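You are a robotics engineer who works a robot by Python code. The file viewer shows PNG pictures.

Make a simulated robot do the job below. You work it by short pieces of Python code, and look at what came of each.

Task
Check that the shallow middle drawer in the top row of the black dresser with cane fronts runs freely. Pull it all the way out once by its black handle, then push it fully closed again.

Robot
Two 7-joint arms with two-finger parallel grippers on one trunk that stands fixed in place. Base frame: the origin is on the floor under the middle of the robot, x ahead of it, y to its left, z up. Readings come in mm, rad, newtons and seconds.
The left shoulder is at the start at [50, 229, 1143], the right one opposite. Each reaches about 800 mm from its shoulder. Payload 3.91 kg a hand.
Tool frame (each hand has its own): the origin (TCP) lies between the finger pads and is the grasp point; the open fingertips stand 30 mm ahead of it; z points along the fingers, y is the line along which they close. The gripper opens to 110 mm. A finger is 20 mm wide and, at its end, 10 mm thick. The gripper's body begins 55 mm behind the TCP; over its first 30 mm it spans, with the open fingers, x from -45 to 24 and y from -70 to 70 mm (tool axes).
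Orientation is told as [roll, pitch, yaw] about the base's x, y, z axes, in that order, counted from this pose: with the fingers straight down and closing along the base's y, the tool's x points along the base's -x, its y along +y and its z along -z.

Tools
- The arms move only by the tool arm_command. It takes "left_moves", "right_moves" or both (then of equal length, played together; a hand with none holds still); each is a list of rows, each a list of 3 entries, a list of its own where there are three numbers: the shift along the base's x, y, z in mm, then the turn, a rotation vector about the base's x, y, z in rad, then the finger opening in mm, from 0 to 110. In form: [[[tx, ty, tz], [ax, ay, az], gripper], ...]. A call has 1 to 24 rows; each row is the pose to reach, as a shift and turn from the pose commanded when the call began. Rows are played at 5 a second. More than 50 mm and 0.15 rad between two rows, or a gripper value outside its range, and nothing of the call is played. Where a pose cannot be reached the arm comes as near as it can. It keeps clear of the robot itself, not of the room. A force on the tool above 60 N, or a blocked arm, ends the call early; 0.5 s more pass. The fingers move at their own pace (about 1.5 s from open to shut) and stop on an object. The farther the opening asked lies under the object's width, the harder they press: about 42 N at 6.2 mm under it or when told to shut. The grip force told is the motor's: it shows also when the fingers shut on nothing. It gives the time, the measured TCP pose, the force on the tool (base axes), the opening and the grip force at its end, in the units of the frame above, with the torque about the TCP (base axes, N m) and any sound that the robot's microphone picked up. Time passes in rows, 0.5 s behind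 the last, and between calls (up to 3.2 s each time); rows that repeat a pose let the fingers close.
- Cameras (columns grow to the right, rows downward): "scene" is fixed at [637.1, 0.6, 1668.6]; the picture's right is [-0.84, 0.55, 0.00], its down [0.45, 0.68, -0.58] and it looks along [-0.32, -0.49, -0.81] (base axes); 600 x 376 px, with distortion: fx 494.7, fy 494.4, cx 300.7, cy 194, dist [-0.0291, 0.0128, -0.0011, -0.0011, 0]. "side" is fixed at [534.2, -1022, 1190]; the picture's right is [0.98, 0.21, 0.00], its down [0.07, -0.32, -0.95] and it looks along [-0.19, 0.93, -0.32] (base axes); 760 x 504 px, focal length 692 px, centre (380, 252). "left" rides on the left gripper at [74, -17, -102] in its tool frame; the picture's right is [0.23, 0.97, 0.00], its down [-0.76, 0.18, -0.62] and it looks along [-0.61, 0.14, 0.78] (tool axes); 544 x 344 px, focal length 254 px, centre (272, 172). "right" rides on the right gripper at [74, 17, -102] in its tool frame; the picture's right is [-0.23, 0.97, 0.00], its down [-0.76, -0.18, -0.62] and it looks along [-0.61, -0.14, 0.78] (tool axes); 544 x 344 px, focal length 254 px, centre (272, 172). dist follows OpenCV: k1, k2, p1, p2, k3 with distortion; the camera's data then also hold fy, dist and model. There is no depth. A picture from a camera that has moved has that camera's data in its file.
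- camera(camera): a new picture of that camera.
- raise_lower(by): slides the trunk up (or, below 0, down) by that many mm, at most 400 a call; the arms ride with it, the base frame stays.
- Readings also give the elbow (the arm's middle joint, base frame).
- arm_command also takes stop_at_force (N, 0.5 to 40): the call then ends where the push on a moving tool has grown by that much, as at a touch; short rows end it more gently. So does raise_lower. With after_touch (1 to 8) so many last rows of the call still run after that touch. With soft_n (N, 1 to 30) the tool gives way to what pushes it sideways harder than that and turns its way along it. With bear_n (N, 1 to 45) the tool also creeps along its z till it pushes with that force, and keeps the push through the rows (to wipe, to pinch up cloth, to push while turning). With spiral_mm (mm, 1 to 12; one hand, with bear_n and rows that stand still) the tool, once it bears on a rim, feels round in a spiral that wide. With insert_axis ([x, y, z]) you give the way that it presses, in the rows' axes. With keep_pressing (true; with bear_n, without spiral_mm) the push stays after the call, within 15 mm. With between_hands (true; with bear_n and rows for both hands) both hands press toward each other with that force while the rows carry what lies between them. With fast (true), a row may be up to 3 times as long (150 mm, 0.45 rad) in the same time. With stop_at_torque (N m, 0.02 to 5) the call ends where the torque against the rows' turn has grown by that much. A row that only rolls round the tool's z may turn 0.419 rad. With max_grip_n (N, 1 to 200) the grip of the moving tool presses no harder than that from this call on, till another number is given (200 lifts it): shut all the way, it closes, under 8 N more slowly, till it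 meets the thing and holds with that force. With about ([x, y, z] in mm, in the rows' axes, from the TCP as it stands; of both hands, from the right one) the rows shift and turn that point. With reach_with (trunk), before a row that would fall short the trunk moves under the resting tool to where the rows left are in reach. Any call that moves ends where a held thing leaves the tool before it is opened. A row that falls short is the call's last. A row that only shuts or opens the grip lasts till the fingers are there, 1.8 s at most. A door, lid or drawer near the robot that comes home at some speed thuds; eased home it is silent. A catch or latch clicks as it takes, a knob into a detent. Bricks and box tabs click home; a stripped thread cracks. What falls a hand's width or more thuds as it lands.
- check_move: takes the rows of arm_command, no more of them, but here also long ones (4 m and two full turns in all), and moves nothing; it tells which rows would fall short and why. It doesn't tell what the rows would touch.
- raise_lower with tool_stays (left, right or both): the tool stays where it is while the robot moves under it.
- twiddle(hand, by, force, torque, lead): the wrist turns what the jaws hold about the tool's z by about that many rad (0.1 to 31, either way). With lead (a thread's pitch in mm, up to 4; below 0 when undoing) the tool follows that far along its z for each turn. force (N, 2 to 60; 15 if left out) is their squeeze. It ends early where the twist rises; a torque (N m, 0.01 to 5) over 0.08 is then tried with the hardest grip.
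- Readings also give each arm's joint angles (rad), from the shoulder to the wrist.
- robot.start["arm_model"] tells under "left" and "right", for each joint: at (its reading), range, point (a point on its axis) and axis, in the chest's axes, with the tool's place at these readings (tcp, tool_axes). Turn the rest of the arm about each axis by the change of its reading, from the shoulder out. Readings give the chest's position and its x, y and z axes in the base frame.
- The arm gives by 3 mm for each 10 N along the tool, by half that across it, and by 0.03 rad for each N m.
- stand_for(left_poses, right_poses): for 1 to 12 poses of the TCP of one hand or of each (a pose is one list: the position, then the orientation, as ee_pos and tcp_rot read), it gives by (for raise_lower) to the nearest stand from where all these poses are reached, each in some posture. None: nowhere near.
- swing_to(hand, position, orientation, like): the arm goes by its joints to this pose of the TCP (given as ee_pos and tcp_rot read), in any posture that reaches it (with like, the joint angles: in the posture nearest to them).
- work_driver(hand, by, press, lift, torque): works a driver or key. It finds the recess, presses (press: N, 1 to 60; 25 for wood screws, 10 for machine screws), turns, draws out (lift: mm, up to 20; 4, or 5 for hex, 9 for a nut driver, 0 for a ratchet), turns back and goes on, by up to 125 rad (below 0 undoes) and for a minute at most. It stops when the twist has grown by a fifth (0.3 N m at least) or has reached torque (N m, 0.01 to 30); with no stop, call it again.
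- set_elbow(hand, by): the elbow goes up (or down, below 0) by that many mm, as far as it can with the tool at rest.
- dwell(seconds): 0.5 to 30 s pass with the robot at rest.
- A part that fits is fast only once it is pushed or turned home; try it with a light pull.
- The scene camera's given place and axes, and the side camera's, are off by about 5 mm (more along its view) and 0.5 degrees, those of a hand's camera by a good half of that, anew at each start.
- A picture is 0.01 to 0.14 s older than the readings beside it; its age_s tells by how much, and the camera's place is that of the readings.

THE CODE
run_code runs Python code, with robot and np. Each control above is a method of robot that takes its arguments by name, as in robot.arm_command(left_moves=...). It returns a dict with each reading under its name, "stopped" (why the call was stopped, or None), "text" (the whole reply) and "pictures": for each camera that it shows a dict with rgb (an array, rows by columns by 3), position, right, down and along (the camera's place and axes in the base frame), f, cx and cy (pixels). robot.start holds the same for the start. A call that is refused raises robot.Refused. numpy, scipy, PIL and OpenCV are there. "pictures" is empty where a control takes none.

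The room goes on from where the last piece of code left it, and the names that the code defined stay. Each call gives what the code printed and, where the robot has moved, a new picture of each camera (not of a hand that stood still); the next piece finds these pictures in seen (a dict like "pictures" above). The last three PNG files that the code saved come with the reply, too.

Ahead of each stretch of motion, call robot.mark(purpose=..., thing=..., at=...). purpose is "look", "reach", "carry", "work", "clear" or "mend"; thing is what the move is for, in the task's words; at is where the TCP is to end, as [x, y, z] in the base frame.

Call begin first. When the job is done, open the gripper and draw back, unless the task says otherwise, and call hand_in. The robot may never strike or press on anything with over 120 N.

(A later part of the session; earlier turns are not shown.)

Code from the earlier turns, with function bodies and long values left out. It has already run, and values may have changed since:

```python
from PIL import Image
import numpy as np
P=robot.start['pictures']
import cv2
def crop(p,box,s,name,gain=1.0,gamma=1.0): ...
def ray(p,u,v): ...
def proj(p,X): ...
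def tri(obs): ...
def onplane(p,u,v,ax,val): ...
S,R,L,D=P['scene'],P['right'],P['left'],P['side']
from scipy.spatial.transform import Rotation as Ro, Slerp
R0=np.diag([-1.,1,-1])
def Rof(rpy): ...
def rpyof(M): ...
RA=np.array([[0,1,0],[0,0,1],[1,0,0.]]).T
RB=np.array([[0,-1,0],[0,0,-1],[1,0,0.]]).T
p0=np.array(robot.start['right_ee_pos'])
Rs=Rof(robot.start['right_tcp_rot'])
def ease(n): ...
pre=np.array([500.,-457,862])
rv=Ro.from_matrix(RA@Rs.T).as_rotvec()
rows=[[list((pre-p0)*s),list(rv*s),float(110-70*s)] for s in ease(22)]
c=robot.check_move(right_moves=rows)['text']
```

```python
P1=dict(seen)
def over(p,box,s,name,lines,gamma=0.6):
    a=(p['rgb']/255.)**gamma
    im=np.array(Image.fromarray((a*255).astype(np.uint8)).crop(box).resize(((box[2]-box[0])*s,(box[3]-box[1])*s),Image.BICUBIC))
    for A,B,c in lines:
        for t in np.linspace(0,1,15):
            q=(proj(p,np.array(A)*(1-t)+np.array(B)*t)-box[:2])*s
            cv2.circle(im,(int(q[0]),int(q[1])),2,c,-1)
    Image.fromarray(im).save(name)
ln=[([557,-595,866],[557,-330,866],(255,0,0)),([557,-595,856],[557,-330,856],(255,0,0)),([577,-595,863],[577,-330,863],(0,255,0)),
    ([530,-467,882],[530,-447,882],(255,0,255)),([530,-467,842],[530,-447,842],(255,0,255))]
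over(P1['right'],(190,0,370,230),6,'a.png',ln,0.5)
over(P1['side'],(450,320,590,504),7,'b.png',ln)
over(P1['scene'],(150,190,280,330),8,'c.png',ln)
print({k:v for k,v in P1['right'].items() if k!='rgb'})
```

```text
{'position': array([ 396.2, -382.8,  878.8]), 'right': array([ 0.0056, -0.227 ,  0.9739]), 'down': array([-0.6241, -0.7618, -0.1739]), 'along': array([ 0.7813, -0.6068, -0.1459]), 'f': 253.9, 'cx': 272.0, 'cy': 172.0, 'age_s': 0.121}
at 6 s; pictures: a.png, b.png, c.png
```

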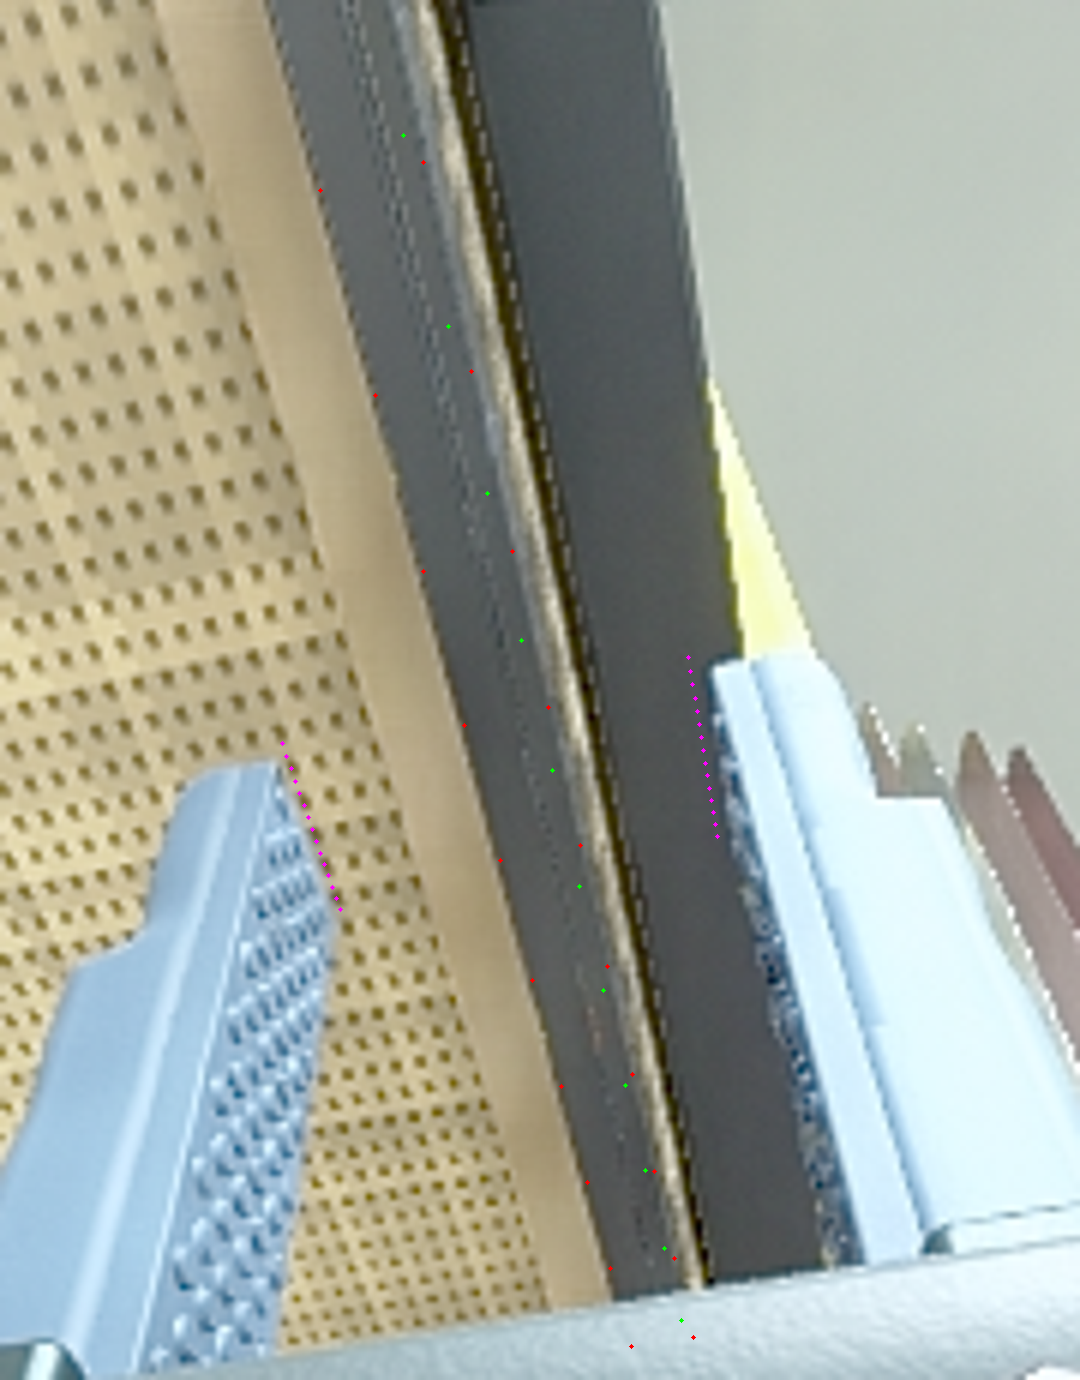

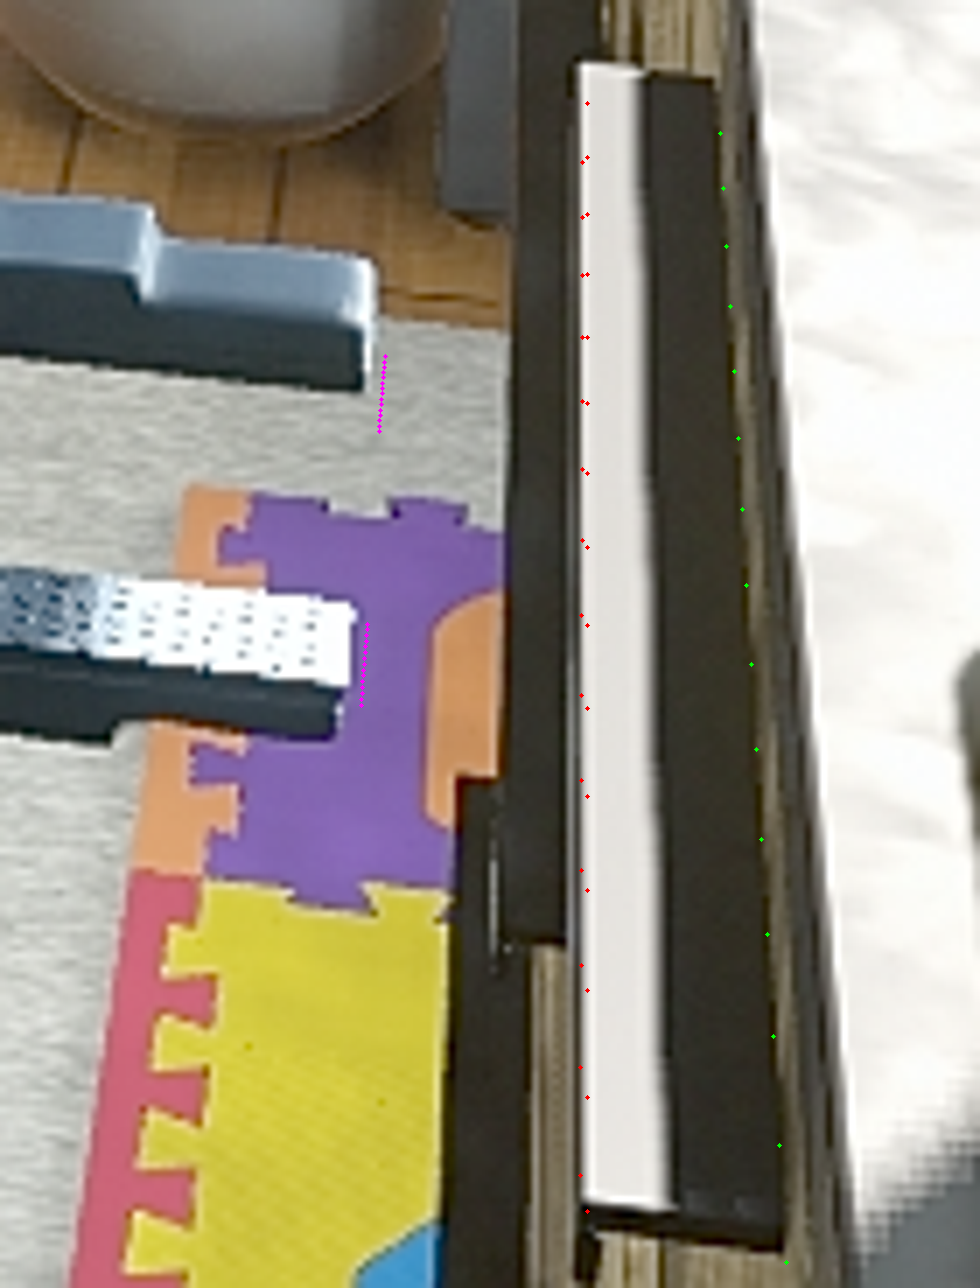

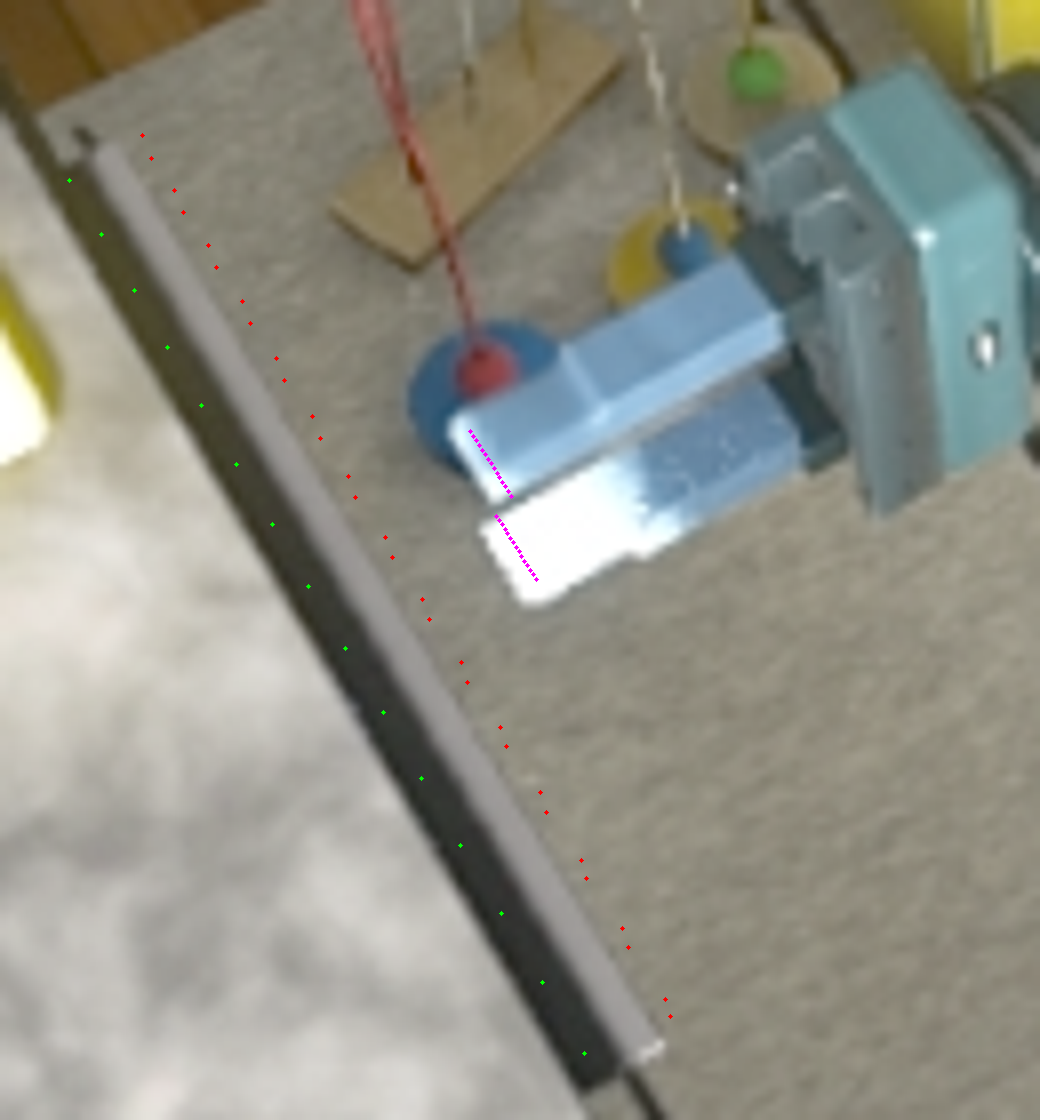

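```python
def brief(r):
    print(r['stopped'],'|',*[f"{k[6:]}={r[k]}" for k in ('right_ee_pos','right_tcp_rot','right_ft_force','right_wrist_torque','right_gripper_width','right_gripper_force','right_joint angles','right_elbow')])
    print([l for l in r['text'].split('\n') if not l.startswith(('left','right_','chest','trunk'))])
robot.mark(purpose='reach',thing='black handle of the middle top drawer',at=[544.5,-457,859.5])
rows=[[[44.5*s,0,-2.5*min(1,2*s)],[0,0,0],float(40-12*s)] for s in np.arange(1,9)/8]
r=robot.arm_command(right_moves=rows,stop_at_force=6);brief(r)
if not r['stopped']:
    r=robot.arm_command(right_moves=[[[0,0,0],[0,0,0],0]]);brief(r)
```

```text
None | ee_pos=[545.9, -453.3, 858.7] tcp_rot=[1.568, -0.001, -1.569] ft_force=[0.3, -0.6, -1.0] wrist_torque=[-0.02, -0.03, 0.0] gripper_width=28.3 gripper_force=0.1 joint angles=[1.257, 1.187, -2.155, 1.501, -1.169, -0.937, -1.883] elbow=[174.9, -513.0, 1092.2]
['t: 8.4', "right joints allow a turn about the tool's z of: [4.887, -1.222]"]
None | ee_pos=[545.4, -455.3, 859.3] tcp_rot=[1.571, -0.001, -1.569] ft_force=[-0.3, 0.7, 1.9] wrist_torque=[0.04, -0.04, -0.04] gripper_width=11.0 gripper_force=41.7 joint angles=[1.255, 1.185, -2.154, 1.497, -1.173, -0.941, -1.878] elbow=[174.9, -513.0, 1092.2]
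['t: 9.1', "right joints allow a turn about the tool's z of: [4.887, -1.222]"]
at 9 s; pictures: scene, right, side
```

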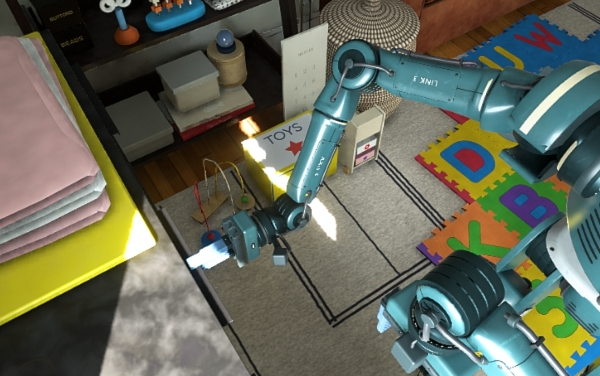

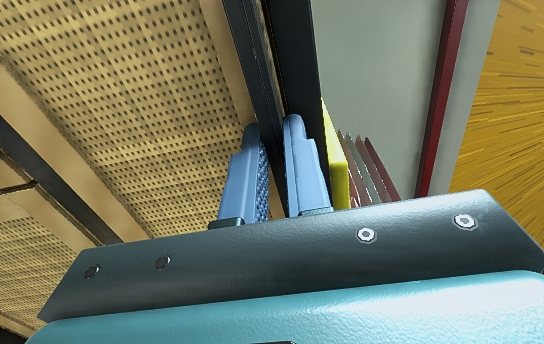

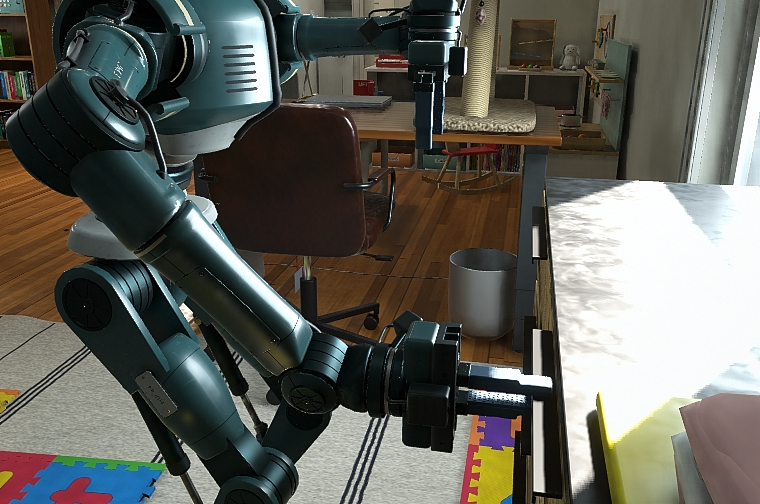

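```python
P2=dict(seen)
for uv in ((215,215),(165,290),(200,345),(235,400),(285,460)):
    print('body front',onplane(D,*uv,1,-150),onplane(D,*uv,1,-80))
print(robot.check_move(right_moves=[[[-20*i,0,0],[0,0,0],0] for i in range(1,23)])['text'])
robot.mark(purpose='work',thing='middle top drawer, pulled out by its black handle',at=[345,-456,859.5])
rows=[[[-10.*i,0,0],[0,0,0],0] for i in range(1,21)]
r=robot.arm_command(right_moves=rows,stop_at_force=25,soft_n=8);brief(r)
```

```text
body front [ 113.1 -150.   923.2] [ 79.3 -80.  901.8]
body front [  23.  -150.   801.8] [-18.  -80.  770.7]
body front [  71.5 -150.   715.9] [ 34.4 -80.  677.9]
body front [ 121.7 -150.   626.9] [ 88.6 -80.  581.7]
body front [ 198.3 -150.   529. ] [171.4 -80.  475.9]
every row is in reach
None | ee_pos=[346.7, -455.5, 860.4] tcp_rot=[1.576, 0.0, -1.571] ft_force=[2.0, -0.7, 3.3] wrist_torque=[-0.02, -0.14, -0.02] gripper_width=11.0 gripper_force=41.7 joint angles=[1.033, 1.593, -2.238, 1.939, -1.456, -1.227, -1.943] elbow=[51.6, -537.8, 1130.2]
['t: 17.6', "right joints allow a turn about the tool's z of: [4.887, -1.047]"]
at 18 s; pictures: scene, right, side
```

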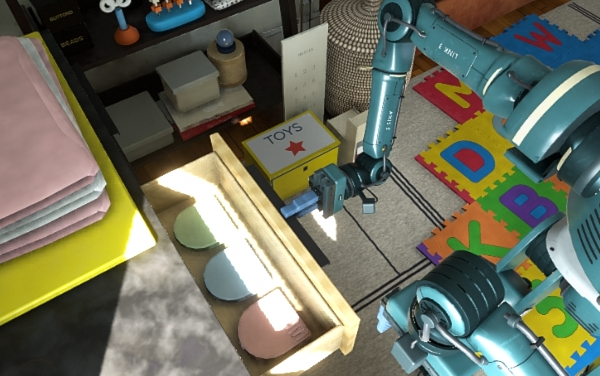

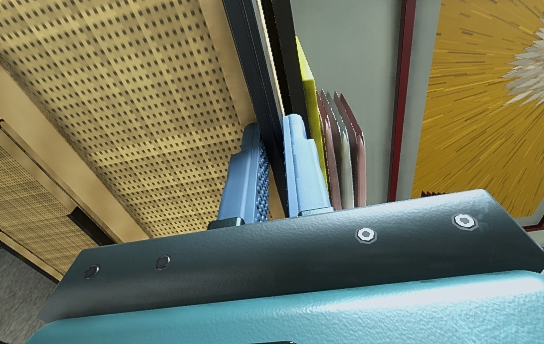

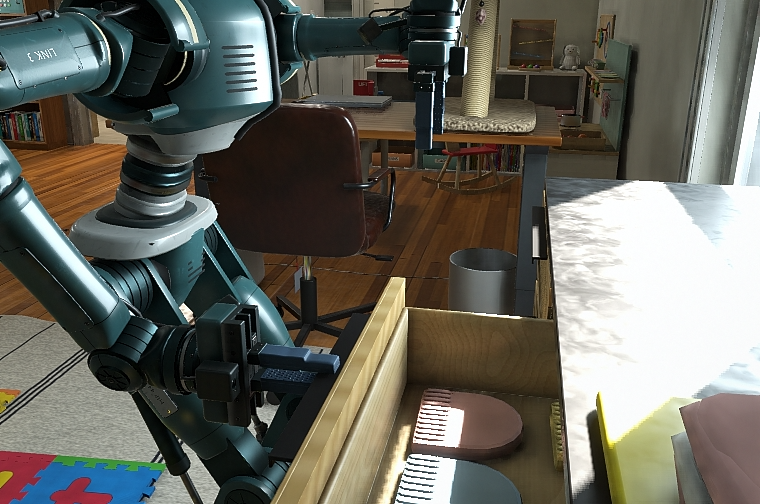

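```python
P3=dict(seen)
robot.mark(purpose='work',thing='middle top drawer, pulled all the way out by its black handle',at=[166,-456,860])
rows=[[[-7.5*i,0,0],[0,0,0],0] for i in range(1,25)]
r=robot.arm_command(right_moves=rows,stop_at_force=15,soft_n=8);brief(r)
```

```text
stopped in row 13 (right hand): the force on the tool changed by as much as was asked; the commanded pose now lies on the row's line, as far along as the tool got | ee_pos=[265.6, -455.3, 860.2] tcp_rot=[1.576, 0.0, -1.571] ft_force=[3.1, -2.1, -1.3] wrist_torque=[0.04, -0.09, 0.02] gripper_width=11.0 gripper_force=41.5 joint angles=[0.892, 1.677, -2.321, 1.998, -1.592, -1.415, -1.923] elbow=[24.9, -538.6, 1145.7]
['t: 21.9', "right joints allow a turn about the tool's z of: [4.887, -1.047]", "stopped in row 13 (right hand): the force on the tool changed by as much as was asked; the commanded pose now lies on the row's line, as far along as the tool got"]
at 22 s; pictures: scene, right, side
```

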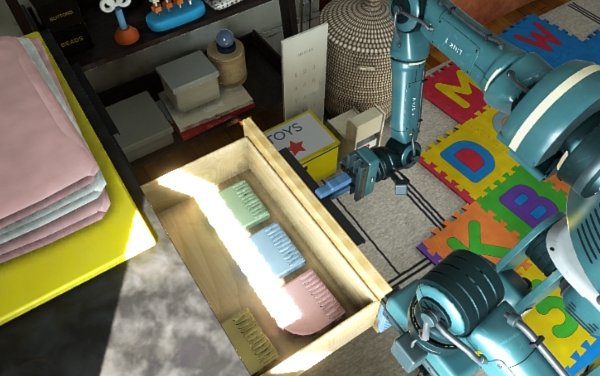

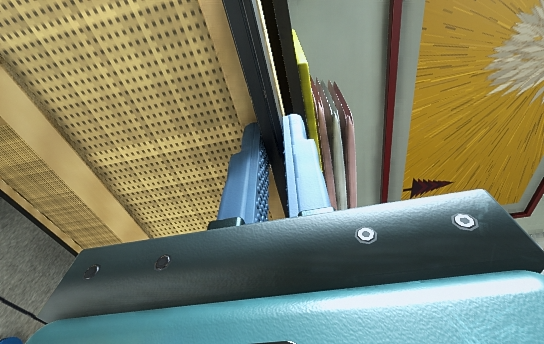

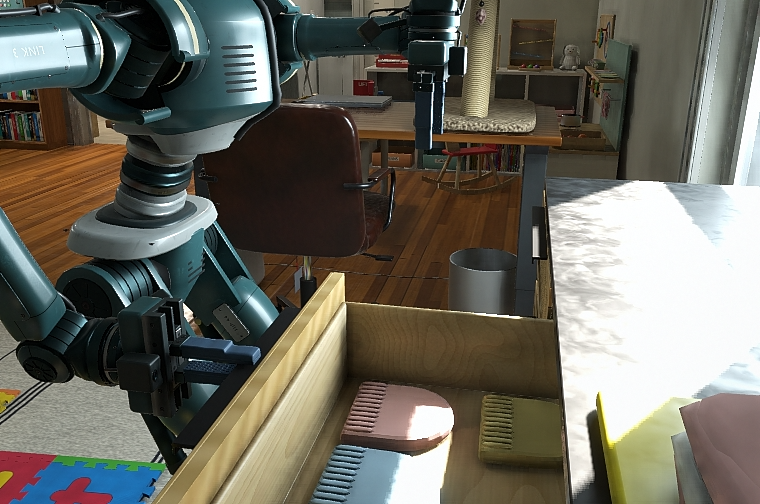

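```python
P4=dict(seen)
a=np.hstack([Q['right']['rgb'][60:240,200:360] for Q in (P2,P3,P4)])
Image.fromarray(((a/255.)**0.55*255).astype(np.uint8)).resize((a.shape[1]*4,a.shape[0]*4),Image.BICUBIC).save('a.png')
# wall distance from the picture frame's lower edge (a line along y)
def xz(p,u,v):
    o,d=ray(p,u,v);return o[[0,2]],d[[0,2]]
def red(p,v):
    row=p['rgb'][v].astype(int);m=np.where((row[:,0]>row[:,1]*1.6)&(row[:,2]>row[:,1]*0.8)&(np.arange(544)>370)&(np.arange(544)<470))[0];return m.mean()
A=[];b=[]
for Q in (P1,P2,P3,P4):
    for v in (30,100,160):
        o,d=xz(Q['right'],red(Q['right'],v),v);n=np.array([-d[1],d[0]]);n/=np.linalg.norm(n);A.append(n);b.append(n@o)
print('wall x,z',np.linalg.lstsq(np.array(A),np.array(b),rcond=None)[0])
print('top seen to',onplane(D,759,186,2,896))
print('handle corner',onplane(D,287,306,2,866),onplane(D,532.6,329,2,866))
crop(P4['scene'],(120,100,420,376),5,'b.png',gamma=0.8)
crop(P4['side'],(140,260,600,504),3,'c.png',gamma=0.7)
```

```text
wall x,z [ 994.78372026 1196.74035413]
top seen to [954.8 321.8 896. ]
handle corner [ 272.7 -310.6  866. ] [ 555.6 -315.5  866. ]
at 22 s; pictures: a.png, b.png, c.png
```

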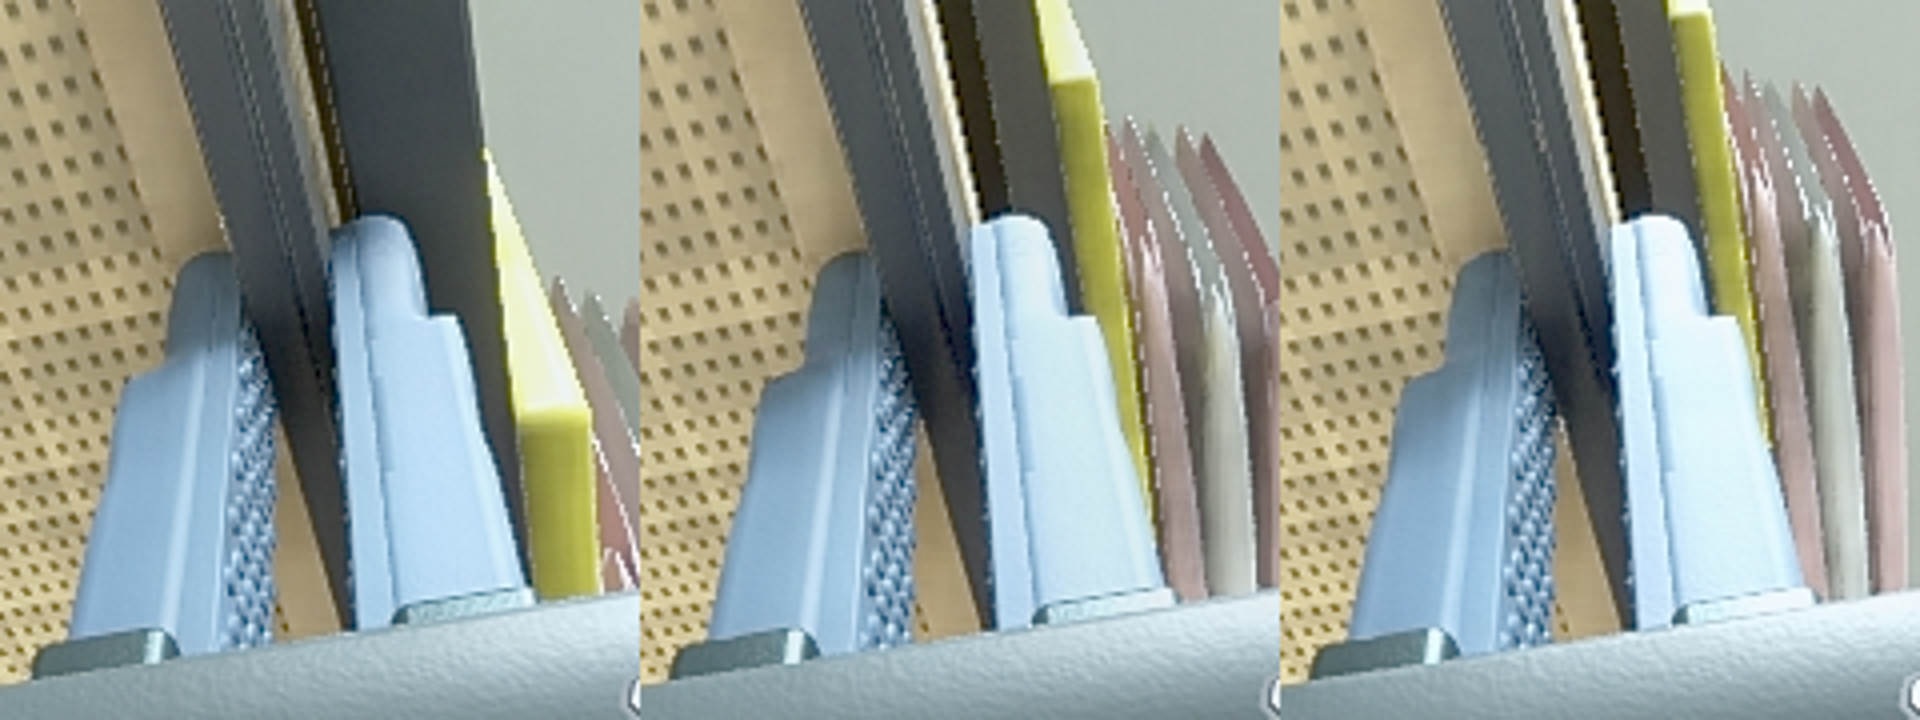

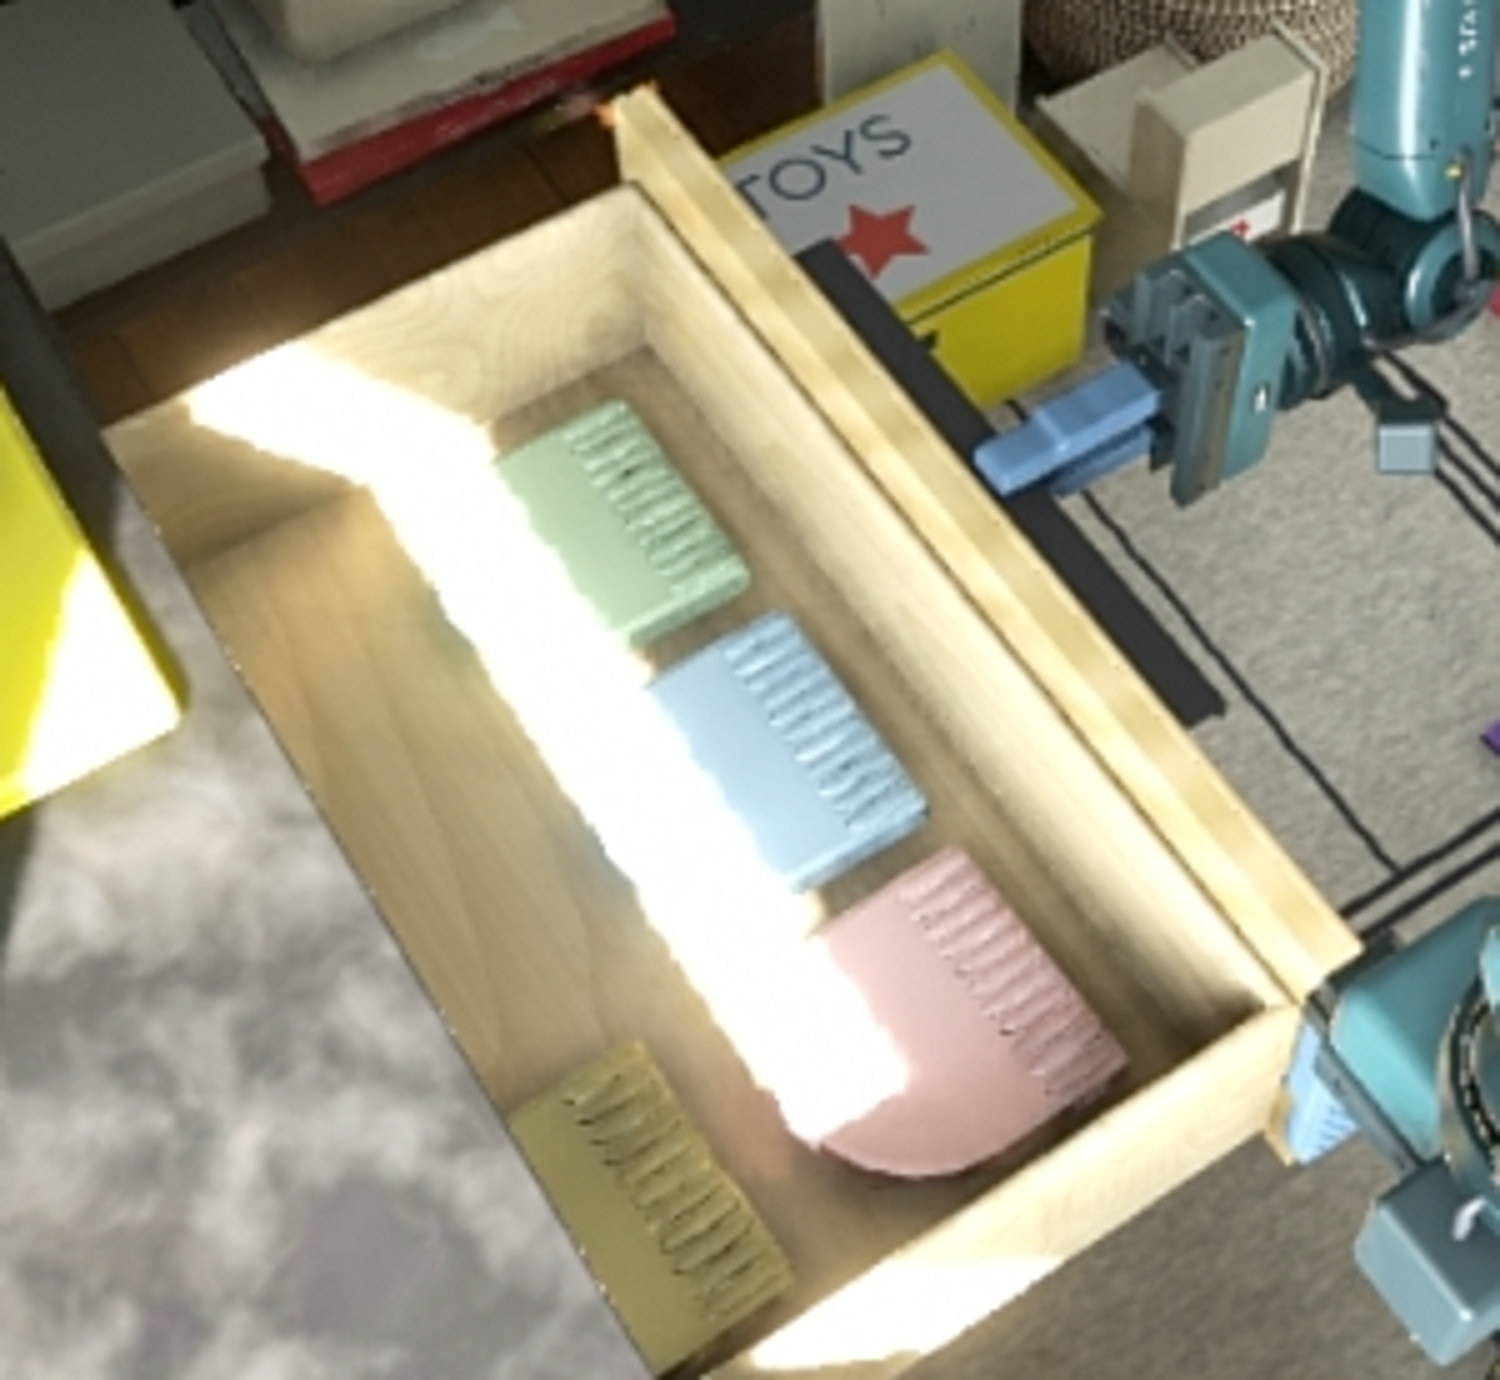

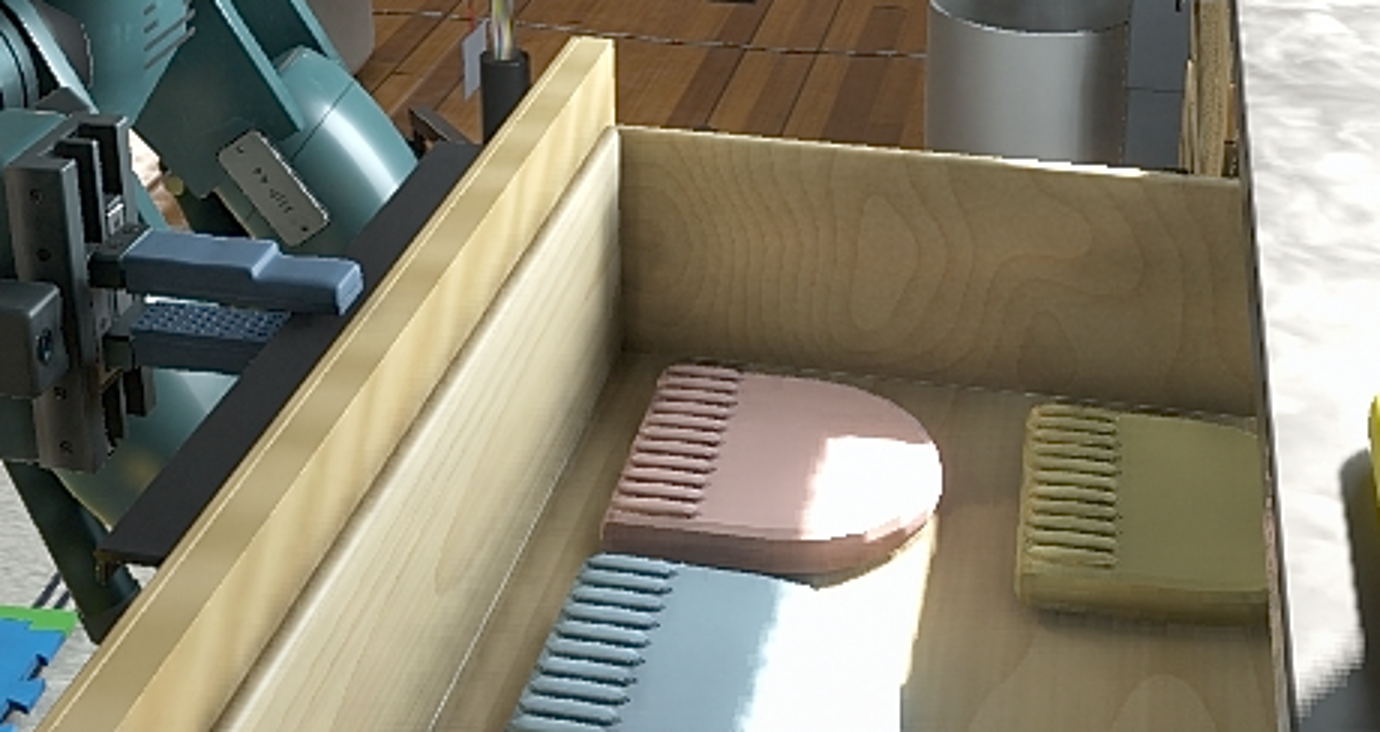

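```python
robot.mark(purpose='work',thing='middle top drawer, pushed fully closed',at=[546,-456,859.5])
w=np.array([.3,.6,.85]+[1]*15+[.85,.65,.5,.4]);s=np.cumsum(w)/w.sum()
r=robot.arm_command(right_moves=[[[258*k,0,0],[0,0,0],0] for k in s],soft_n=8);brief(r)
if not r['stopped']:
    r=robot.arm_command(right_moves=[[[3.*i,0,0],[0,0,0],0] for i in range(1,14)],soft_n=8,stop_at_force=15);brief(r)
```

```text
None | ee_pos=[521.0, -454.9, 860.6] tcp_rot=[1.577, 0.0, -1.569] ft_force=[-1.9, 1.2, -0.9] wrist_torque=[0.0, -0.02, 0.0] gripper_width=11.0 gripper_force=41.9 joint angles=[1.08, 1.267, -1.948, 1.569, -1.237, -0.922, -1.923] elbow=[143.5, -516.6, 1084.3]
['t: 26.7', "right joints allow a turn about the tool's z of: [4.887, -1.047]"]
stopped in row 12 (right hand): the force on the tool changed by as much as was asked; the commanded pose now lies on the row's line, as far along as the tool got | ee_pos=[545.1, -455.6, 860.0] tcp_rot=[1.577, 0.0, -1.569] ft_force=[-5.1, 0.1, 1.4] wrist_torque=[0.01, 0.0, 0.18] gripper_width=11.0 gripper_force=41.9 joint angles=[1.084, 1.213, -1.92, 1.492, -1.23, -0.883, -1.906] elbow=[157.7, -512.5, 1079.1]
['t: 29.5', "right joints allow a turn about the tool's z of: [4.887, -1.047]", 'heard: thud', "stopped in row 12 (right hand): the force on the tool changed by as much as was asked; the commanded pose now lies on the row's line, as far along as the tool got"]
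at 29 s; pictures: scene, right, side
```

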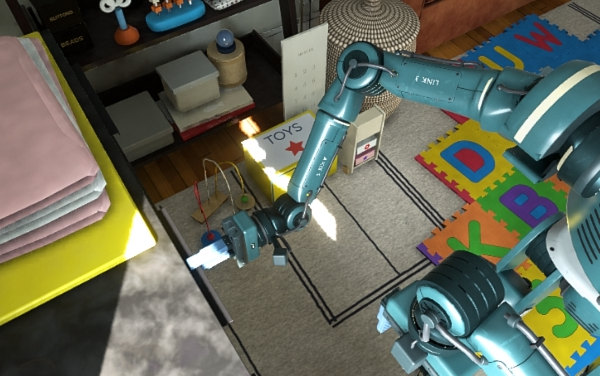

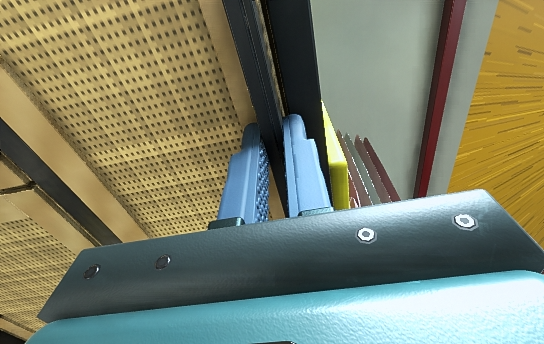

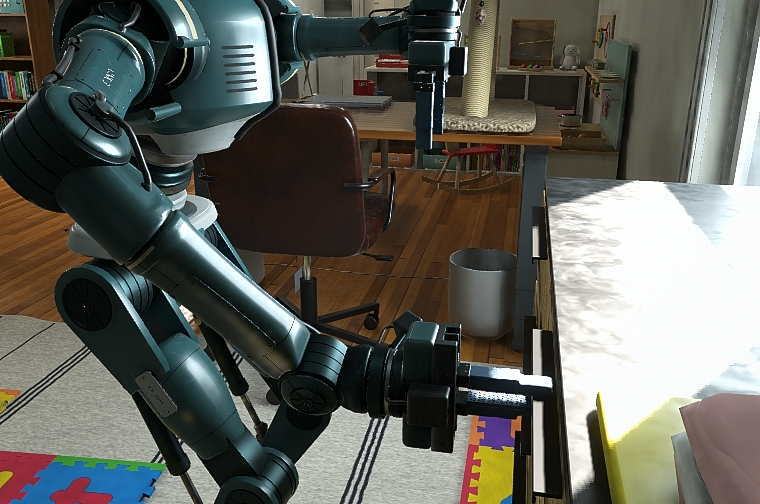

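```python
robot.mark(purpose='clear',thing='black handle of the middle top drawer',at=[425,-456,860])
rows=[[[0,0,0],[0,0,0],36]]+[[[-120*s,0,0],[0,0,0],float(36+44*s)] for s in ease(8)]
r=robot.arm_command(right_moves=rows);brief(r)
E={k:robot.camera(camera=k)['pictures'][k] for k in ('side','scene','left')}
def pair(k,box,s,name):
    a=np.hstack([Q[k]['rgb'][box[1]:box[3],box[0]:box[2]] for Q in (P,E)])
    Image.fromarray(((a/255.)**0.7*255).astype(np.uint8)).resize((int(a.shape[1]*s),int(a.shape[0]*s)),Image.BICUBIC).save(name)
pair('side',(500,190,620,504),4,'a.png');pair('scene',(0,0,600,376),1.6,'b.png');pair('left',(0,0,544,260),1.7,'c.png')
for Q in (P,E): print(Q['side']['rgb'][470:485,528:548].mean((0,2)).round())
```

```text
None | ee_pos=[426.4, -453.8, 858.4] tcp_rot=[1.574, -0.001, -1.572] ft_force=[0.4, 0.1, 0.8] wrist_torque=[0.0, 0.01, 0.01] gripper_width=81.0 gripper_force=0.1 joint angles=[0.942, 1.463, -1.962, 1.812, -1.33, -1.07, -1.962] elbow=[89.1, -534.2, 1105.1]
['t: 32.8', "right joints allow a turn about the tool's z of: [4.887, -1.047]"]
[ 59.  58.  56.  80.  19. 136. 239. 216. 215. 215. 215. 216. 216. 220.
 215. 179.  97.  28.   9.  14.]
[ 61.  56.  55.  79.  18. 134. 237. 214. 213. 214. 214. 215. 215. 219.
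 214. 177.  96.  28.   9.  14.]
at 33 s; pictures: scene, right, side, a.png, b.png, c.png
```

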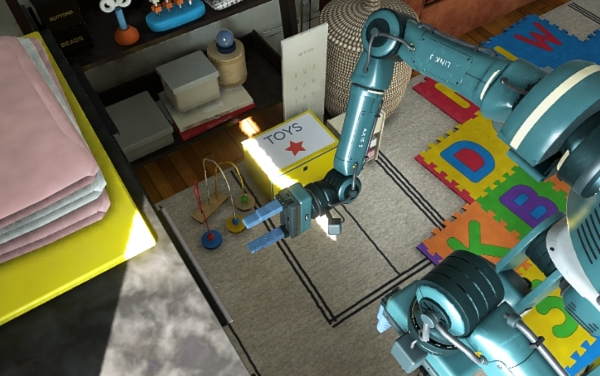

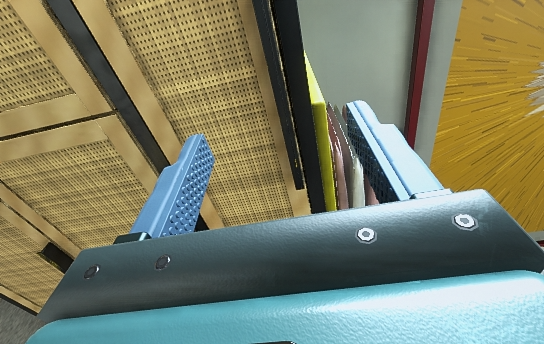

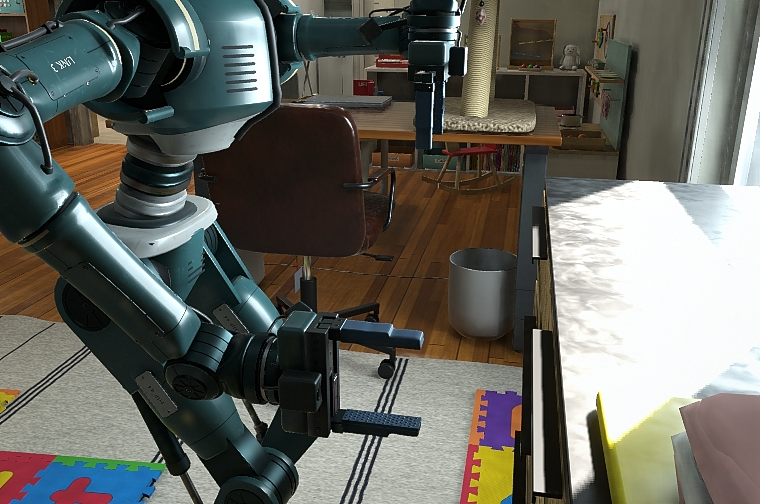

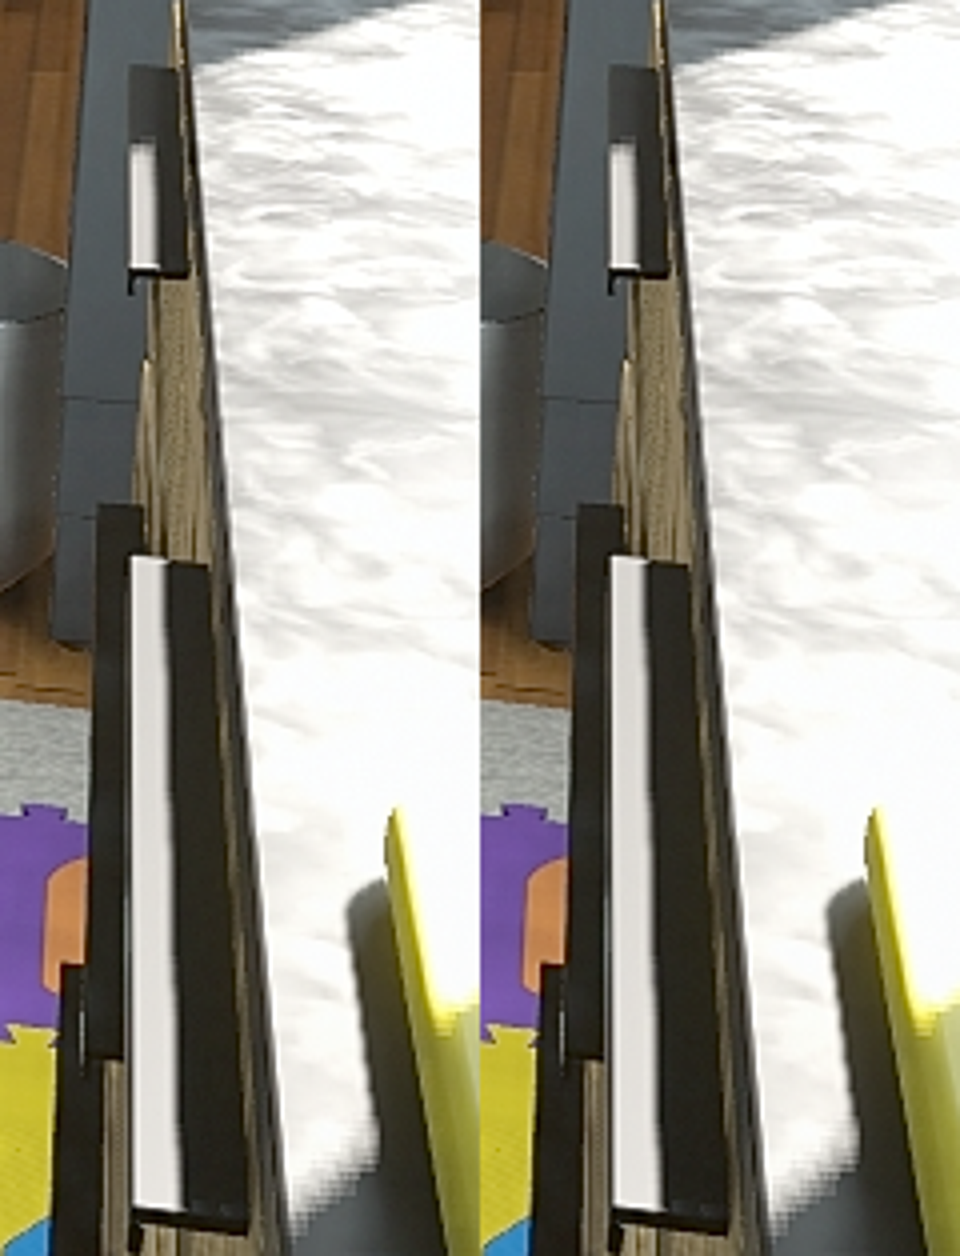

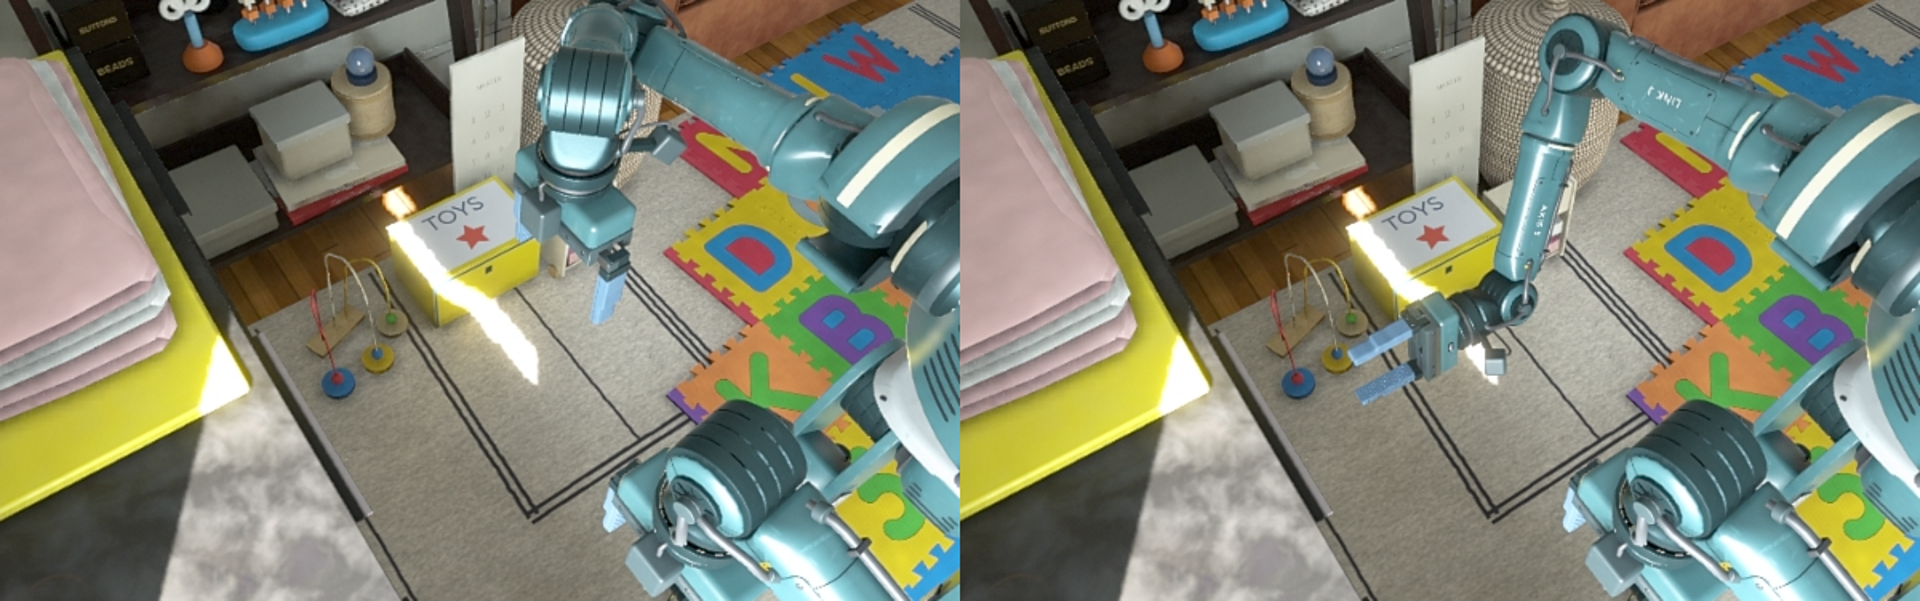

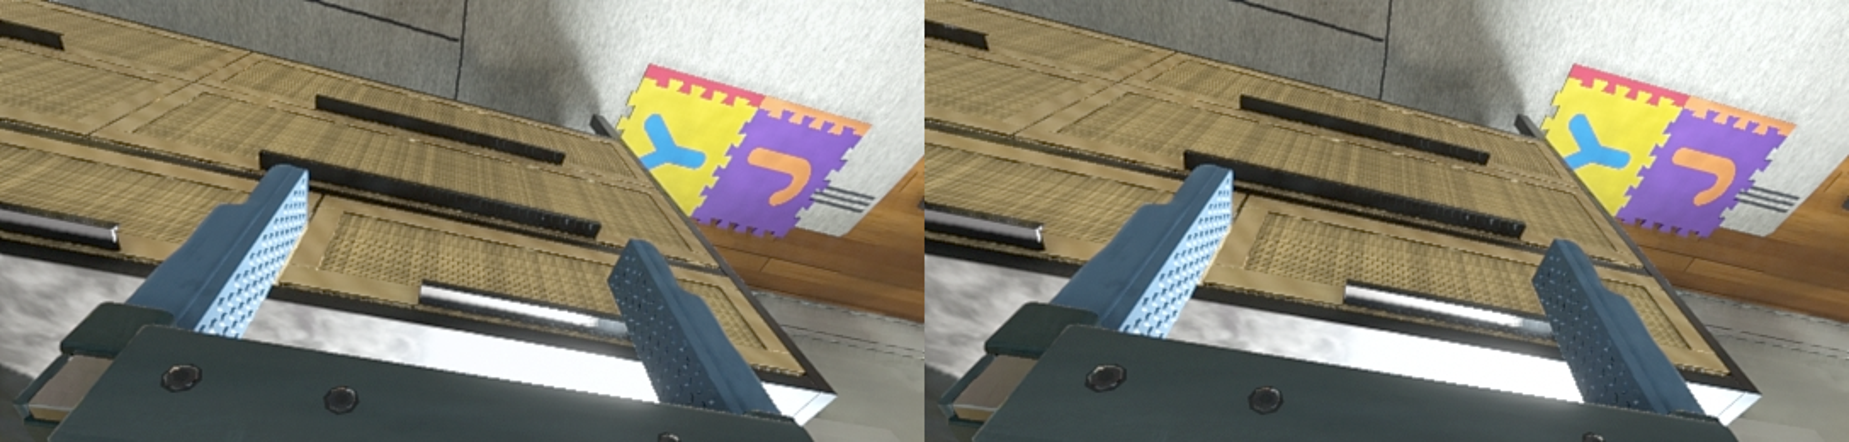

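Request:
hand_in()

```text
Handed in.
```

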